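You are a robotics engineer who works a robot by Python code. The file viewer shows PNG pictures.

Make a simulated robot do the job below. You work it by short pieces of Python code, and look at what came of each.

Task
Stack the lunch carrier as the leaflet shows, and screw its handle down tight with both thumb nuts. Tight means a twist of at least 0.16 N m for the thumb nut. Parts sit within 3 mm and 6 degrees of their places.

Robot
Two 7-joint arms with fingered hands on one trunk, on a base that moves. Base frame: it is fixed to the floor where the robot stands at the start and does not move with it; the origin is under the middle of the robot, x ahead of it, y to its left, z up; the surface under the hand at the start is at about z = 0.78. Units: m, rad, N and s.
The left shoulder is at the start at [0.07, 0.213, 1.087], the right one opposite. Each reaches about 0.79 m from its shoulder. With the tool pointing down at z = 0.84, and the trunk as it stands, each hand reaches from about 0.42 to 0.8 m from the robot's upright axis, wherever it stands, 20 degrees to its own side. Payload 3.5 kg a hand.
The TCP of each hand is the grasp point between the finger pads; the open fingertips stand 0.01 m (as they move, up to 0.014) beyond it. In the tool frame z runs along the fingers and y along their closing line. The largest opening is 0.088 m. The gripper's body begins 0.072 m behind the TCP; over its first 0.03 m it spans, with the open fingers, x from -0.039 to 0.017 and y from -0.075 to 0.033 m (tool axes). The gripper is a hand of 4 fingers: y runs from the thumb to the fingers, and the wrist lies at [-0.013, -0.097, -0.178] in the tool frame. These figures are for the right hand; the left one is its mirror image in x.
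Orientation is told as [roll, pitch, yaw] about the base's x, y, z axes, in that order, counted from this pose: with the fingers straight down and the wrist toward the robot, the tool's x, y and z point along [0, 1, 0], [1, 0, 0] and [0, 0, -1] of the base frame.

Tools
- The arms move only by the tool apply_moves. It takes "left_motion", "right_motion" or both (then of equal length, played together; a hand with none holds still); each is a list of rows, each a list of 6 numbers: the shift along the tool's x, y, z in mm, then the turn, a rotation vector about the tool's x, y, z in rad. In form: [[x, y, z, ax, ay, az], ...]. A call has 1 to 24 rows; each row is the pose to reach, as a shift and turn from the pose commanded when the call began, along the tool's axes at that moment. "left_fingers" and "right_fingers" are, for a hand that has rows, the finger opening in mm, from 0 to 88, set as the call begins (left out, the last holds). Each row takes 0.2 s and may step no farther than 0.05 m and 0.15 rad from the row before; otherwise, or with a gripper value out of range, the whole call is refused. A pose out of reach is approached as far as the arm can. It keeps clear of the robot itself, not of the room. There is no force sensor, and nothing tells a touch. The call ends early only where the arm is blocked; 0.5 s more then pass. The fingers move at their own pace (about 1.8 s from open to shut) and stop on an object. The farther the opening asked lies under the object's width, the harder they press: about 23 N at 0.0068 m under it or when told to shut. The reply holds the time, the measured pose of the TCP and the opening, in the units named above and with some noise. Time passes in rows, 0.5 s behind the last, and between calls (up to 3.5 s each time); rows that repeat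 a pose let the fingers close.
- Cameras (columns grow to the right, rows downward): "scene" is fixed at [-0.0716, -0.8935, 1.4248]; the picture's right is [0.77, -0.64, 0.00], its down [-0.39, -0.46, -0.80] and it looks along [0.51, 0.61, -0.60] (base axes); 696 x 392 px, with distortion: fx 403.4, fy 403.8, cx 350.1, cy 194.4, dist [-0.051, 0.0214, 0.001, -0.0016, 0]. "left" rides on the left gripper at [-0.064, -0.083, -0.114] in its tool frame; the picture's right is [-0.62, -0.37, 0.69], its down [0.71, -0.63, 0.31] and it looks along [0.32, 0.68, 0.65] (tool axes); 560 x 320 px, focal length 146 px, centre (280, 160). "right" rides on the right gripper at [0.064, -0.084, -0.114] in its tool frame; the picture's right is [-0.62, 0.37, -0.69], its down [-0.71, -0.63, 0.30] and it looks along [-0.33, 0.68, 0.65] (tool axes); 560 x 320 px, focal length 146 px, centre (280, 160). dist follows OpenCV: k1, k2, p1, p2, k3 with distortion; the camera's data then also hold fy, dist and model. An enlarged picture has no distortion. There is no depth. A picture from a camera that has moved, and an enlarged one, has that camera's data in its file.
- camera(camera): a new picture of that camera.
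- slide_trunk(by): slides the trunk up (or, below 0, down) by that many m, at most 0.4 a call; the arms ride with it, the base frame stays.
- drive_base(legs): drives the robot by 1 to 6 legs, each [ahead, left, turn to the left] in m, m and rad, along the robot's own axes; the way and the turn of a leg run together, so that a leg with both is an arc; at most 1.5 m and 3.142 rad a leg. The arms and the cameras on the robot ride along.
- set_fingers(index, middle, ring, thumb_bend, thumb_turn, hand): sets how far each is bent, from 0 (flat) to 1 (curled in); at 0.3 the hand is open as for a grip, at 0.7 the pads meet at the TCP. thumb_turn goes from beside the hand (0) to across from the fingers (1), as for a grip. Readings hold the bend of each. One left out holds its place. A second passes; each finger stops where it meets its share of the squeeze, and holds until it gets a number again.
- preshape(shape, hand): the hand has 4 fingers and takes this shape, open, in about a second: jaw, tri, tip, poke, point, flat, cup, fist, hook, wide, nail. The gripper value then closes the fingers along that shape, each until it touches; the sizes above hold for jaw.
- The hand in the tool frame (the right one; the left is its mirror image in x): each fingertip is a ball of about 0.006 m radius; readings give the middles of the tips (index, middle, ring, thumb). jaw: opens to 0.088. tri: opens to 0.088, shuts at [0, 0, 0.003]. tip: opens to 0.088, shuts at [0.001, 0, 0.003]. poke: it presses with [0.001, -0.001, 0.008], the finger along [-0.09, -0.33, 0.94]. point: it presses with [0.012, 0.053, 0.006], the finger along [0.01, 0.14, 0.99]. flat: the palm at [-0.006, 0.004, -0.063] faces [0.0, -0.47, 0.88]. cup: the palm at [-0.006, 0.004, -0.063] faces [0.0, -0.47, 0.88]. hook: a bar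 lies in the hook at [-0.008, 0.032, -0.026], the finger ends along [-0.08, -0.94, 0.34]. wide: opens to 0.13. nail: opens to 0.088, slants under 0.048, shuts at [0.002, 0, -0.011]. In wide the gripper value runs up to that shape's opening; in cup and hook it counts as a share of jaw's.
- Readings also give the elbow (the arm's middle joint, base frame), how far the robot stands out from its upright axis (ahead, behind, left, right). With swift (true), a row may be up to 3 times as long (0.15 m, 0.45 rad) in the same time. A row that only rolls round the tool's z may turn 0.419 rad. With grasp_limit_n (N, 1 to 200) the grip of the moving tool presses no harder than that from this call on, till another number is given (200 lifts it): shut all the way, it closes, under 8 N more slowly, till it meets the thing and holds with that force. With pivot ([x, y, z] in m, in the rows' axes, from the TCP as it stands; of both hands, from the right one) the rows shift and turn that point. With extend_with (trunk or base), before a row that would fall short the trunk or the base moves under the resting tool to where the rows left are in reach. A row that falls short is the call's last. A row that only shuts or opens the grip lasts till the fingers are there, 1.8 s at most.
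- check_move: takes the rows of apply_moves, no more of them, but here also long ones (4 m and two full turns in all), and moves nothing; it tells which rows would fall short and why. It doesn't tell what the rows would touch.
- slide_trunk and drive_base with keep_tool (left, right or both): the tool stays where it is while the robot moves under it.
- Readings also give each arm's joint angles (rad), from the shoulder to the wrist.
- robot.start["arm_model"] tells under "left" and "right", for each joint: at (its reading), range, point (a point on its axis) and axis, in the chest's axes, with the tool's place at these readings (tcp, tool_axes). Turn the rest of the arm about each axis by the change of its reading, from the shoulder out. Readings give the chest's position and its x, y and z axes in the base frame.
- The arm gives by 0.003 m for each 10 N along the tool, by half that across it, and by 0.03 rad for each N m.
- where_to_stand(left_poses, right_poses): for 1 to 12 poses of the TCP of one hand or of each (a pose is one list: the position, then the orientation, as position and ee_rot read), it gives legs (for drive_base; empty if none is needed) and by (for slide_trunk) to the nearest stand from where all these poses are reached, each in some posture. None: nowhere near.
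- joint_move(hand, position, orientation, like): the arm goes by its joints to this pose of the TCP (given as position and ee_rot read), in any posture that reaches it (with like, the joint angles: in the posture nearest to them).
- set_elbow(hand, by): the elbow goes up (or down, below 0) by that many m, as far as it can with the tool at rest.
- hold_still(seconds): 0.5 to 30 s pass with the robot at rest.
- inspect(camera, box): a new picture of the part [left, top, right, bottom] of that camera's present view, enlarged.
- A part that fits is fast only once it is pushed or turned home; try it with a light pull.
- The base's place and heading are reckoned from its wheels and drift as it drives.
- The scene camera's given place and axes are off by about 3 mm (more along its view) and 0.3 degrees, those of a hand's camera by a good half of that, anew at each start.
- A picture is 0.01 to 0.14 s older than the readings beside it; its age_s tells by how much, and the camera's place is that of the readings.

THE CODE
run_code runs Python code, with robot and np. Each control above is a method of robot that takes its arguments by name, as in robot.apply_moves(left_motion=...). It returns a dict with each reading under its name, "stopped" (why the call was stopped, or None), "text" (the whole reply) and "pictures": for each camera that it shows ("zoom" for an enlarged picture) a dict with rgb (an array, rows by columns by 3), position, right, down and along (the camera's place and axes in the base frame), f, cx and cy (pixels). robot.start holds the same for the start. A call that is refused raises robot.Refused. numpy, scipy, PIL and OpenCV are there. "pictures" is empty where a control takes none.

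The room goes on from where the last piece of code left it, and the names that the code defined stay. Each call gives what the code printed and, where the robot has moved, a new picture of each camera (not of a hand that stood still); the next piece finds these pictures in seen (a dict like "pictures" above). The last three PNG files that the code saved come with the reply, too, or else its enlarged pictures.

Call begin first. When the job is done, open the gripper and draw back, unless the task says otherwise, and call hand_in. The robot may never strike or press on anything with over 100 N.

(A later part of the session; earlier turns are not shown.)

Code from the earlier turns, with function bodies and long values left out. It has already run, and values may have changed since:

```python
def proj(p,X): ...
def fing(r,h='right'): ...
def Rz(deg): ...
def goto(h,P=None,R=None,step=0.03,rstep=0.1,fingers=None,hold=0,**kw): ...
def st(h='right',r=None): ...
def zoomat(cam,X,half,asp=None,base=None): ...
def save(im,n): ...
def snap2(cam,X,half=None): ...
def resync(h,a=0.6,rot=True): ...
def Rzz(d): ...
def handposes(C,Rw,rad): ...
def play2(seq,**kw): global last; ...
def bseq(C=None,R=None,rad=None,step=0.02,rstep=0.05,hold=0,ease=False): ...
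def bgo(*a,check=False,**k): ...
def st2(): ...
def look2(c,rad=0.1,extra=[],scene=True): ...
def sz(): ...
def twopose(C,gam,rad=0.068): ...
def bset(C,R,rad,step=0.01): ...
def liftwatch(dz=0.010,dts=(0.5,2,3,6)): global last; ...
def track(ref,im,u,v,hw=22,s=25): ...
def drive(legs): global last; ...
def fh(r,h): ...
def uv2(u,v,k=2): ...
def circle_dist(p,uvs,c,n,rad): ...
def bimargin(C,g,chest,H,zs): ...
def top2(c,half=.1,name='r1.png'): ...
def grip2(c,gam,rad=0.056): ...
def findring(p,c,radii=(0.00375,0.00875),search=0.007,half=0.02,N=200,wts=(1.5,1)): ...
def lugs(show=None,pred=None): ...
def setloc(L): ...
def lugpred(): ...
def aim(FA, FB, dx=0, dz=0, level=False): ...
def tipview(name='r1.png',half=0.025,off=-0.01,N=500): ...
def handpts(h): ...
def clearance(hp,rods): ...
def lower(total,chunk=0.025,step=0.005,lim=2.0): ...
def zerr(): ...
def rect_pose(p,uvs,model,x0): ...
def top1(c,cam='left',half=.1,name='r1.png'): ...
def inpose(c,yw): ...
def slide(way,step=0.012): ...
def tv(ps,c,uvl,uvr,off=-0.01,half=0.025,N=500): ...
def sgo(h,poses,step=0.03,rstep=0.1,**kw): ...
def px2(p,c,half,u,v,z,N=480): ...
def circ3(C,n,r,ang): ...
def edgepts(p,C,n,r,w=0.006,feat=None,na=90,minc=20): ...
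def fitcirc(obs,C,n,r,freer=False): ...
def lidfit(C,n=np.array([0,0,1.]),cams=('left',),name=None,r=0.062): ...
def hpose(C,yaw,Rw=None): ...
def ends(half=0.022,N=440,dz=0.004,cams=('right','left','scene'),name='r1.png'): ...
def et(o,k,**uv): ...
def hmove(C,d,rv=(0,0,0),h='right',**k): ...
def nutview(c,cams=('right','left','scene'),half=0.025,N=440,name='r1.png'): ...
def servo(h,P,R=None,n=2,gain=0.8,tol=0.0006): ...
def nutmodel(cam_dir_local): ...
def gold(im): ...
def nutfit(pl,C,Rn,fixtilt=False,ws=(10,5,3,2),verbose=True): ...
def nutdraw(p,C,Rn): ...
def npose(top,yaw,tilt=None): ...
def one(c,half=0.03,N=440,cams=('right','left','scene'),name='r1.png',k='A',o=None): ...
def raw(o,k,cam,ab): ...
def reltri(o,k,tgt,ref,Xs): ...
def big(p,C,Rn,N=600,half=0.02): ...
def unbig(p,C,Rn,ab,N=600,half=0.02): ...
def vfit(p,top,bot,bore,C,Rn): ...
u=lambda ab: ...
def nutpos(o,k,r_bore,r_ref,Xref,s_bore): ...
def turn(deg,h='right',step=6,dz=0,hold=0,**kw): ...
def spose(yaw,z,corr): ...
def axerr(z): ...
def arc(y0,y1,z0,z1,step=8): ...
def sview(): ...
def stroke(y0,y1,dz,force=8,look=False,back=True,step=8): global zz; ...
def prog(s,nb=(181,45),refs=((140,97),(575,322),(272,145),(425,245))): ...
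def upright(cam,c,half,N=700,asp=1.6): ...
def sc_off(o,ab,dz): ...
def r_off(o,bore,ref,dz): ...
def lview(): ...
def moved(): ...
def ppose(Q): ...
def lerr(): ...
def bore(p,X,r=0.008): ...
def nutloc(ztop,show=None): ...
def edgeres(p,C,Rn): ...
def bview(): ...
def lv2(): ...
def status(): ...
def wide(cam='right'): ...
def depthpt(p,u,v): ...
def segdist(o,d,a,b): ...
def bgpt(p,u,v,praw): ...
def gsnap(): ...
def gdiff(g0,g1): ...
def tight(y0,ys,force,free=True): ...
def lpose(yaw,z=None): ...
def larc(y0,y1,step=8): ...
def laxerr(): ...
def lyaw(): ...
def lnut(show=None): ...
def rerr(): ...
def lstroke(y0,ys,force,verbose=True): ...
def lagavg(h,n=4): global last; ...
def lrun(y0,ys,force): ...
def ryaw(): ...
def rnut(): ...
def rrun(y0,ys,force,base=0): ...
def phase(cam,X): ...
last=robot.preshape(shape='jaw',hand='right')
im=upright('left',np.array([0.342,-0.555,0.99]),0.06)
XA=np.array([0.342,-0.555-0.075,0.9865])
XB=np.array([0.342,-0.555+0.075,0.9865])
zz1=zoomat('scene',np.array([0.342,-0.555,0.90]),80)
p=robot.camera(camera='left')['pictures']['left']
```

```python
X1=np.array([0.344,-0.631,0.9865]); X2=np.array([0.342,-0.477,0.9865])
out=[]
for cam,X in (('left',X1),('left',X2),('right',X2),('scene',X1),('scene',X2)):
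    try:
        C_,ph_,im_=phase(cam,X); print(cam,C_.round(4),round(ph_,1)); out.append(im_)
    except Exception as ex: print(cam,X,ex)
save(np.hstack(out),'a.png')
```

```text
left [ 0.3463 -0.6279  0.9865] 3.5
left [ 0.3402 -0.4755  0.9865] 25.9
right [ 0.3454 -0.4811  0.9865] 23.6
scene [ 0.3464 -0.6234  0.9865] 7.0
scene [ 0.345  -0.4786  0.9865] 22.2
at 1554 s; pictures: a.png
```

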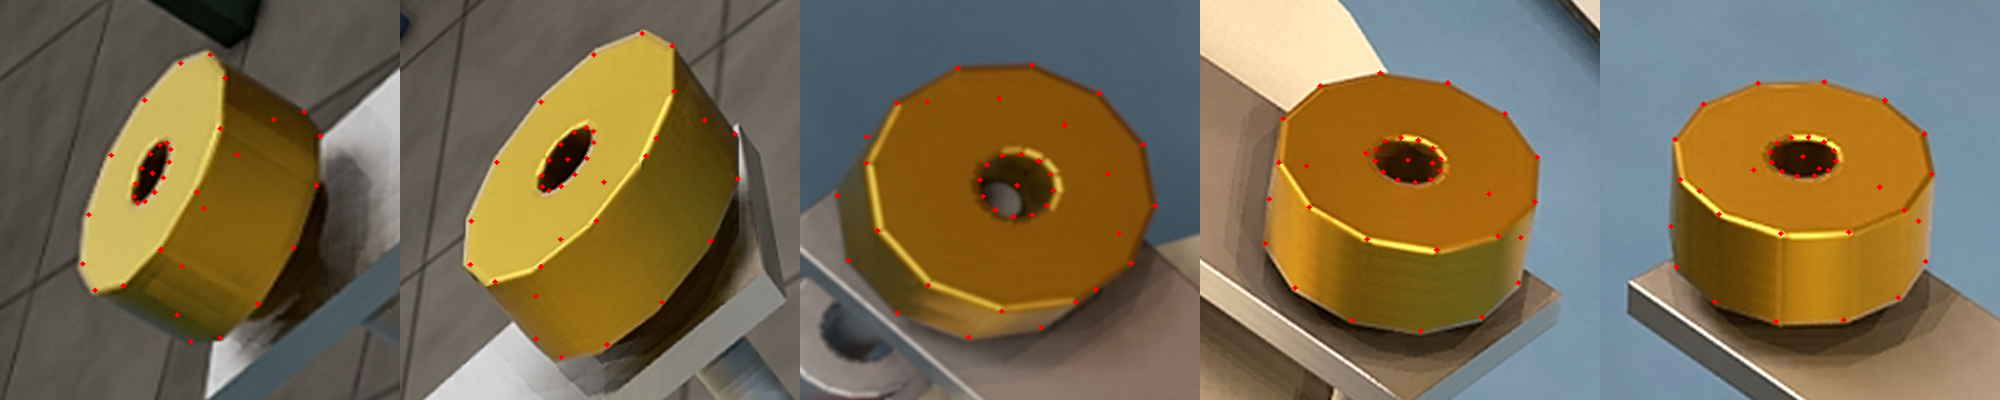

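```python
sgo('right',[(np.array([0.32,-0.56,1.12]),Rz(-25))],step=0.02)
sgo('left',[(np.array([0.468,-0.53,0.94]),Rz(-150)),(np.array([0.465,-0.55,0.859]),Rz(-150))],step=0.015,hold=1)
im1=upright('left',np.array([0.344,-0.478,0.973]),0.02,N=500); im2=upright('left',np.array([0.346,-0.627,0.973]),0.02,N=500)
save(np.hstack([im2,im1]),'a.png')
im=upright('left',np.array([0.345,-0.553,0.90]),0.135,N=900,asp=1.2); save(im,'b.png')
```

```text
right t 1555.6 P [0.3213, -0.5616, 1.122] rpy [0.006, 0.002, -0.437] err mm [ 1.3 -1.6  2. ] w 0.0525 q [2.466, 0.422, 1.293, 2.175, 1.087, -0.084, -0.096] elb [0.0053, -0.6399, 1.4022]
left t 1558.6 P [0.4659, -0.55, 0.8609] rpy [0.003, 0.003, -2.614] err mm [0.9 0.  1.9] w 0.0 q [1.805, 0.314, 0.62, 1.318, 0.094, -0.77, -1.95] elb [0.4984, -0.287, 1.231]
Traceback (most recent call last):
  File "code218", line 3, in <module>
    im1=upright('left',np.array([0.344,-0.478,0.973]),0.02,N=500); im2=upright('left',np.array([0.346,-0.627,0.973]),0.02,N=500)
  File "code172", line 4, in upright
    p=snap(cam,np.r_[circ(c,half*asp),circ(c+[0,0,half],half),circ(c-[0,0,half],half)],margin=1)
  File "code15", line 10, in snap
    z=robot.inspect(camera=cam,box=box)['pictures']['zoom']
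      ~~~~~~~~~~~~~^^^^^^^^^^^^^^^^^^^^
Refused: -4 is not a number from 0 to 320
at 1559 s; pictures: scene, right, left
```

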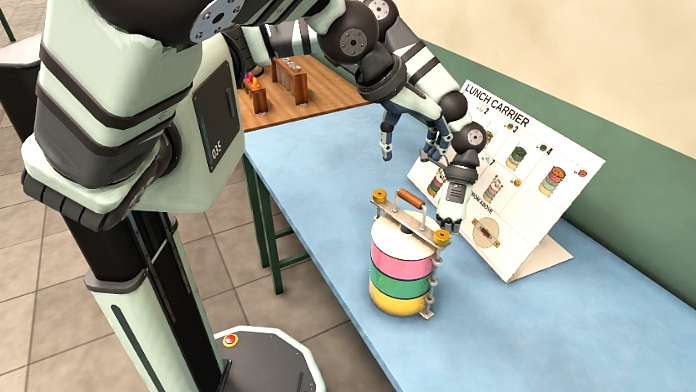

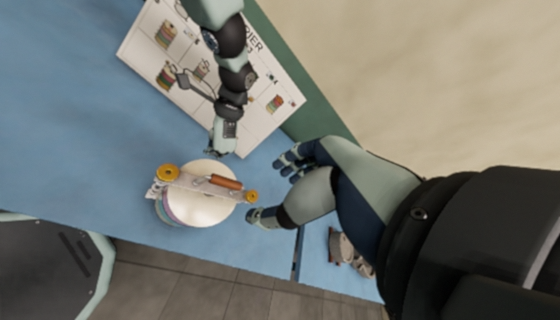

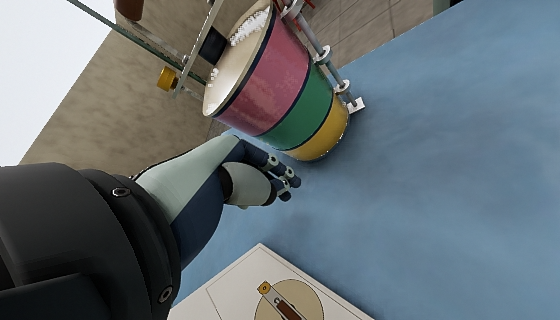

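```python
im2=upright('left',np.array([0.346,-0.627,0.973]),0.02,N=500)
imk=upright('left',np.array([0.345,-0.553,0.955]),0.035,N=500,asp=2.2)
sgo('left',[(np.array([0.465,-0.43,0.859]),Rz(-150))],step=0.02,hold=1)
im1=upright('left',np.array([0.344,-0.478,0.973]),0.02,N=500)
save(np.hstack([im2,im1]),'a.png'); save(imk,'b.png')
im=upright('left',np.array([0.345,-0.553,0.90]),0.135,N=900,asp=1.0); save(im,'c.png')
```

```text
cam [ 0.506 -0.453  0.973] px/mm 12.5
cam [ 0.506 -0.453  0.973] px/mm 7.142857142857142
left t 1560.5 P [0.4668, -0.4305, 0.8593] rpy [0.003, 0.001, -2.614] err mm [ 1.8 -0.5  0.3] w 0.0 q [1.988, 0.613, 0.471, 1.751, 0.145, -0.613, -2.142] elb [0.5262, -0.1992, 1.2641]
cam [ 0.506 -0.333  0.975] px/mm 12.5
cam [ 0.506 -0.333  0.975] px/mm 3.333333333333333
at 1560 s; pictures: scene, left, a.png, b.png, c.png
```

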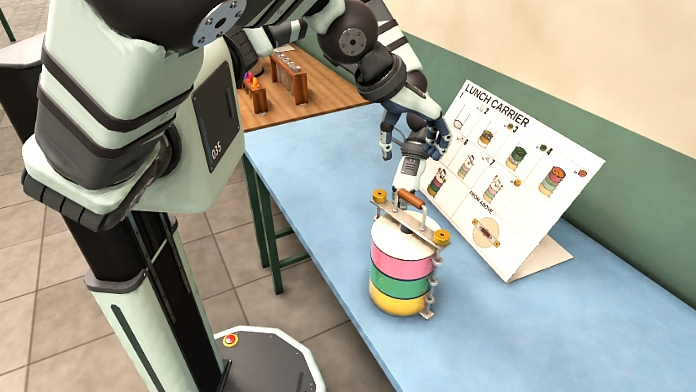

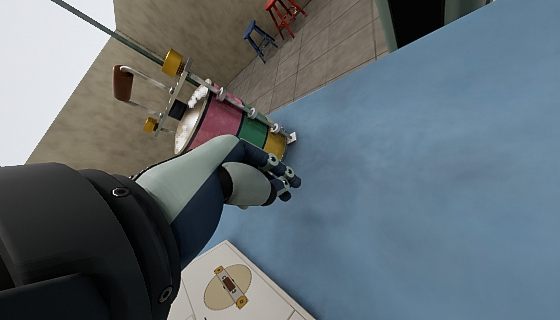

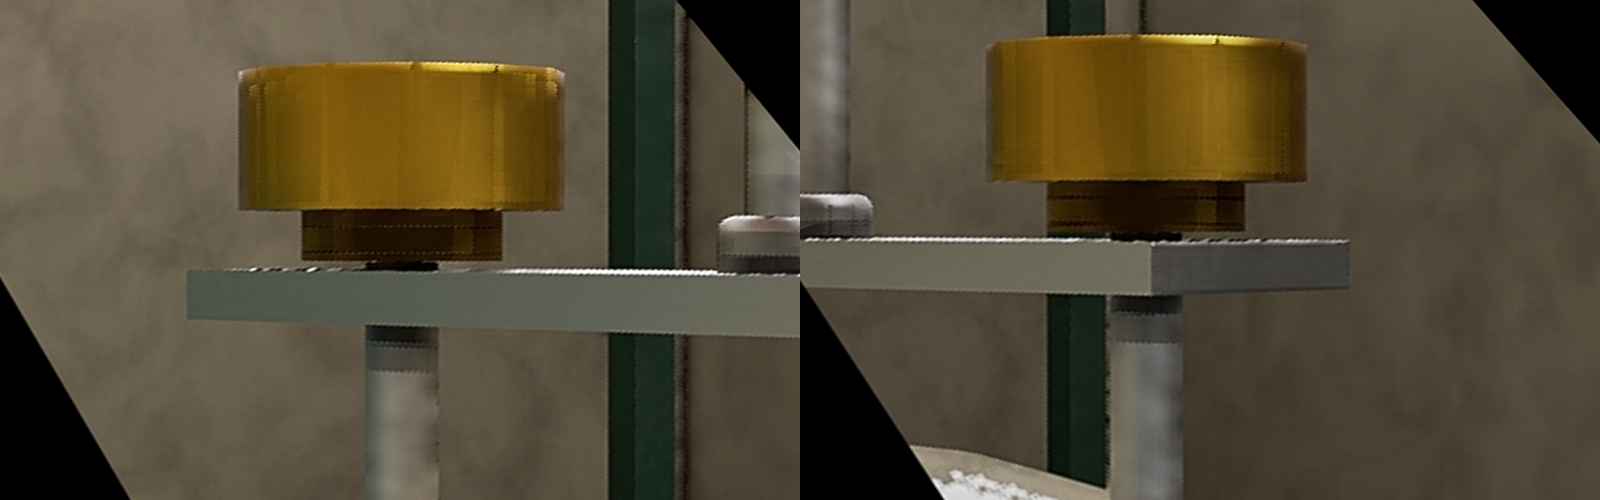

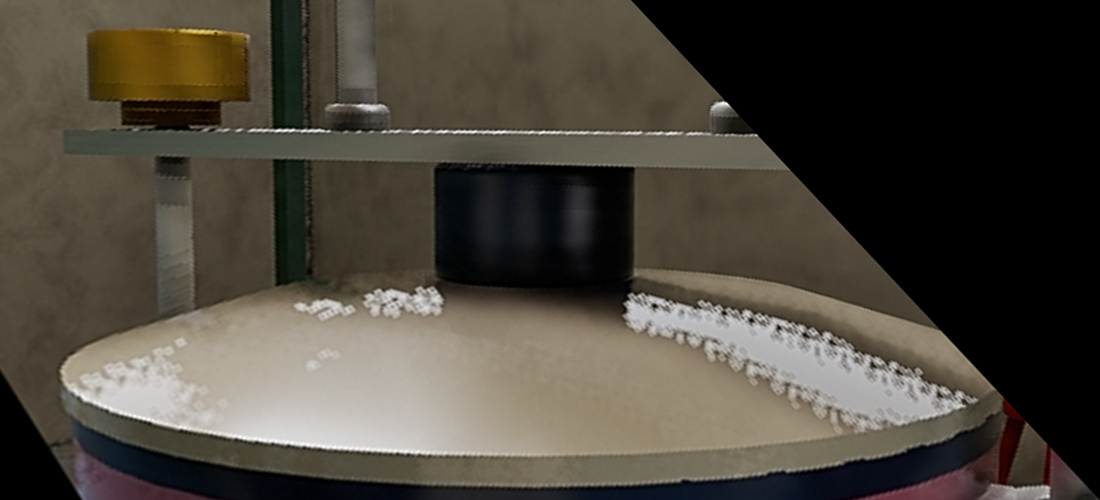

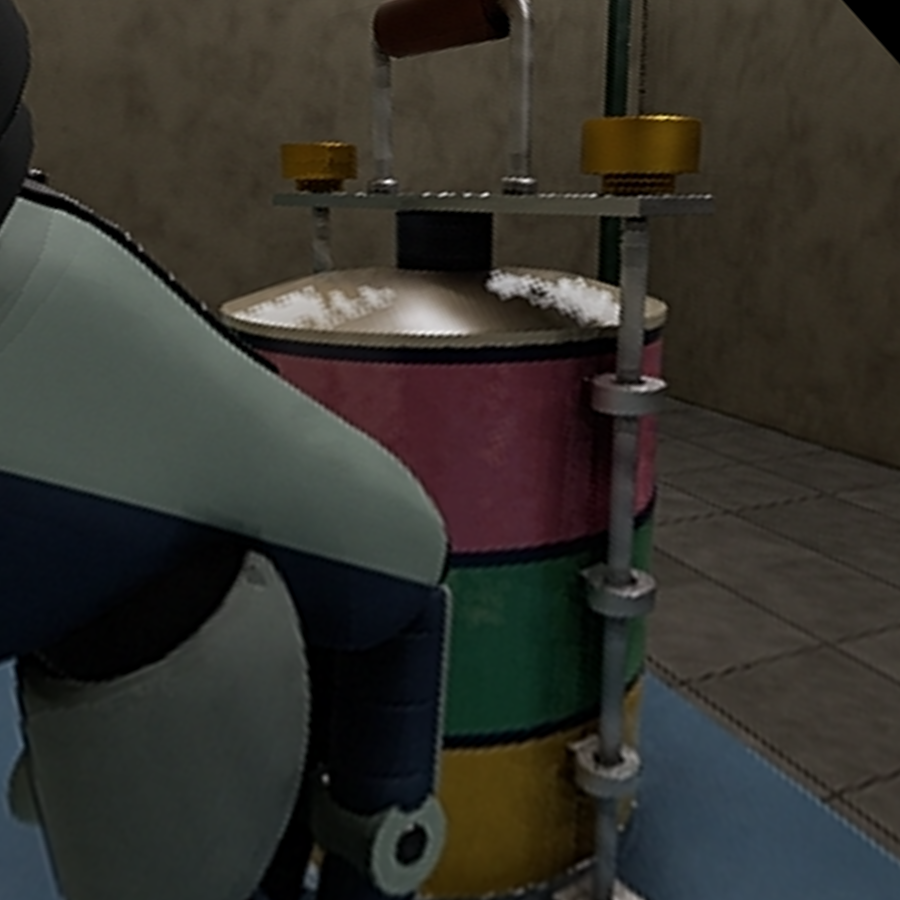

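```python
sgo('left',[(np.array([0.465,-0.41,0.96]),Rz(-150)),(np.array([0.46,-0.30,1.08]),Rz(-130))],step=0.025)
goto('left',fingers=80,hold=3); goto('right',fingers=80,hold=3); st2()
zl=robot.inspect(camera='scene',box=[405,70,625,290])['pictures']['zoom']; save(zl['rgb'],'a.png')
zt=robot.inspect(camera='scene',box=[240,100,696,392])['pictures']['zoom']; save(zt['rgb'],'b.png')
save(robot.start['pictures']['scene']['rgb'],'c.png')
```

```text
left t 1563.9 P [0.4614, -0.3005, 1.08] rpy [-0.002, 0.002, -2.267] err mm [ 1.4 -0.5  0. ] w 0.0 q [2.974, 1.3, 0.532, 2.208, 1.04, -0.794, -1.957] elb [0.4687, 0.0271, 1.2711]
left t 1568.3 P [0.4601, -0.3005, 1.0788] rpy [-0.004, 0.002, -2.269] err mm [ 0.1 -0.5 -1.2] w 0.0808 q [2.974, 1.299, 0.532, 2.211, 1.037, -0.794, -1.951] elb [0.4731, 0.0287, 1.2761]
right t 1568.3 P [0.321, -0.5629, 1.1202] rpy [0.004, 0.004, -0.433] err mm [ 1.  -2.9  0.2] w 0.0798 q [2.452, 0.426, 1.302, 2.171, 1.096, -0.079, -0.106] elb [0.0037, -0.6411, 1.3973]
at 1568 s; pictures: scene, right, left, a.png, b.png, c.png
```

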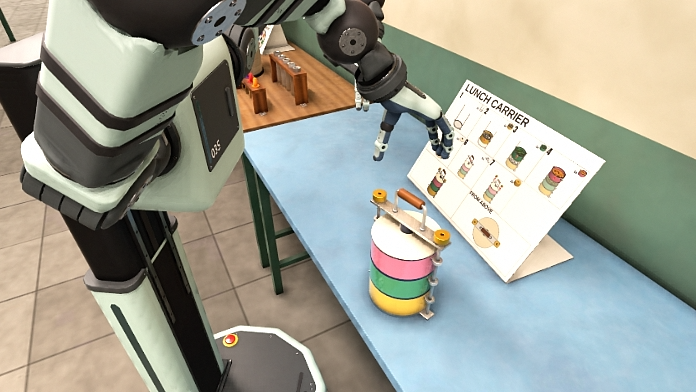

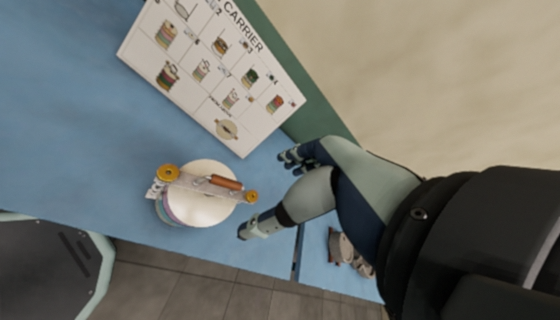

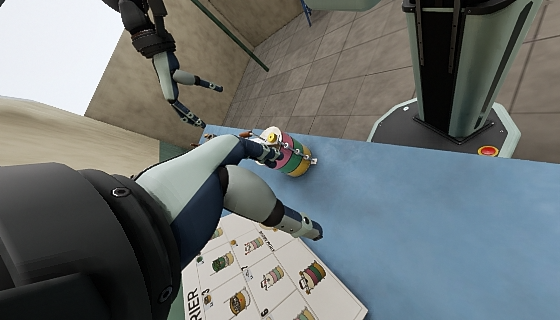

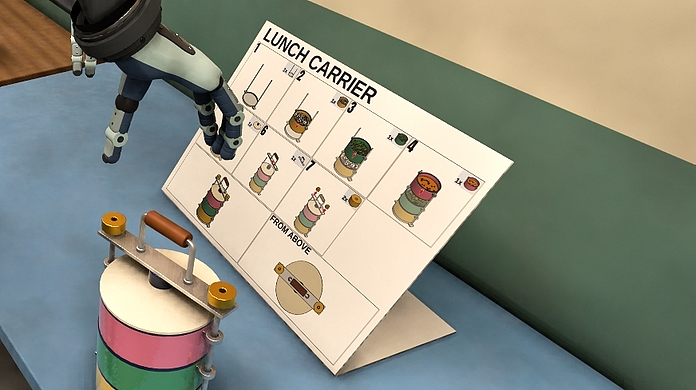

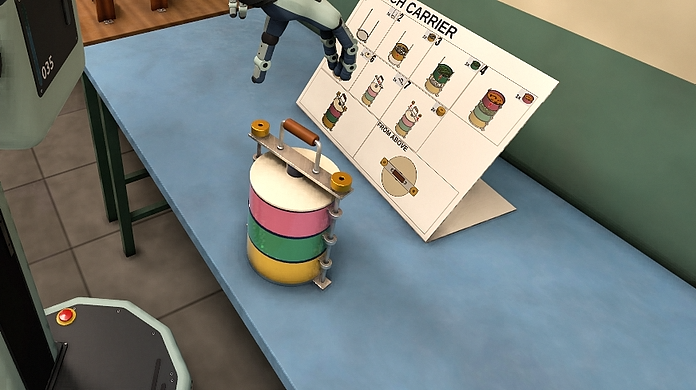

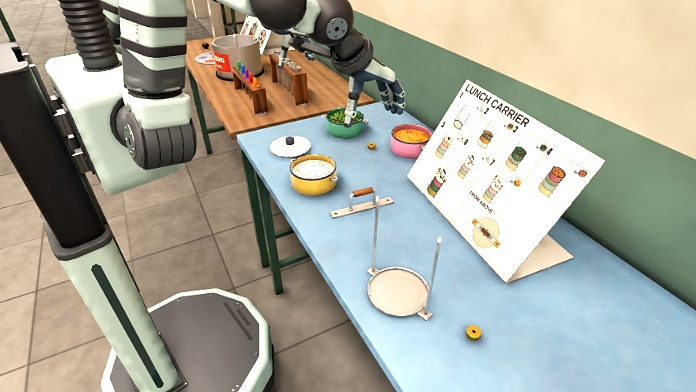

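```python
r=robot.drive_base(legs=[[-0.15,0,0]]); print(r['stopped'],r['left_position'],r['right_position'],r['robot x, y, heading'])
r=robot.hold_still(seconds=2)
zt=zoomat('scene',np.array([0.345,-0.553,0.90]),80); save(zt['rgb'],'b.png')
for X in (X1,X2):
    C_,ph_,im_=phase('scene',X); print(C_.round(4),round(ph_,1))
```

```text
None [0.3524, -0.1922, 1.0789] [0.2126, -0.4529, 1.1206] [-0.0634, -0.1357, -0.786]
Traceback (most recent call last):
  File "code221", line 5, in <module>
    C_,ph_,im_=phase('scene',X); print(C_.round(4),round(ph_,1))
               ~~~~~^^^^^^^^^^^
  File "code204", line 9, in phase
    ph=min(fits,key=lambda t:edgeres(p,*t)); return C,(np.degrees(np.arctan2(ph[1][1,0],ph[1][0,0]))+15)%30,big(p,*ph,N=400)
ValueError: min() iterable argument is empty
at 1572 s; pictures: scene, right, left, b.png
```

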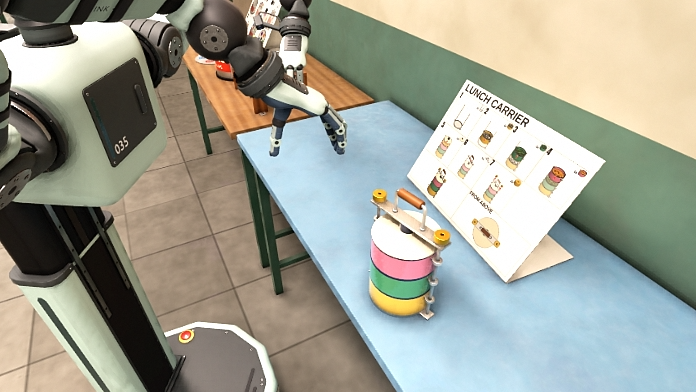

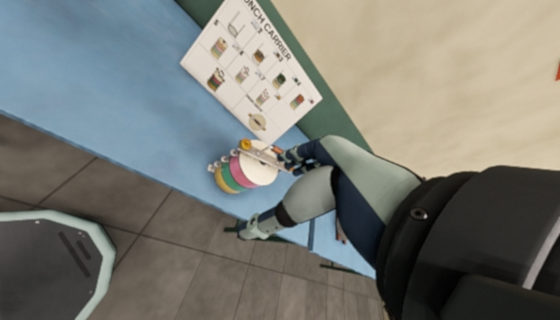

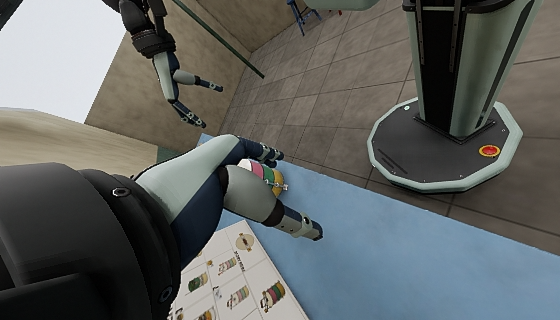

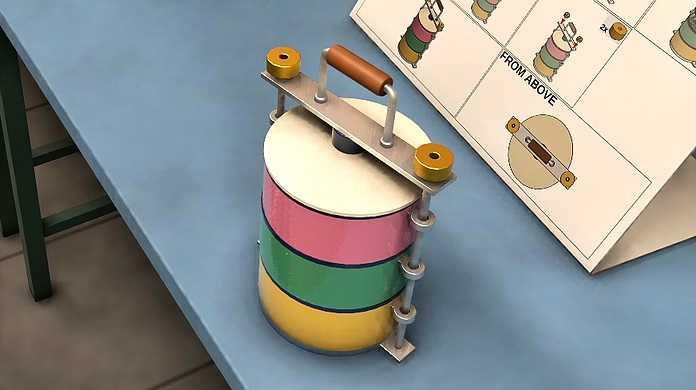

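Request:
hand_in()

```text
Handed in.
```

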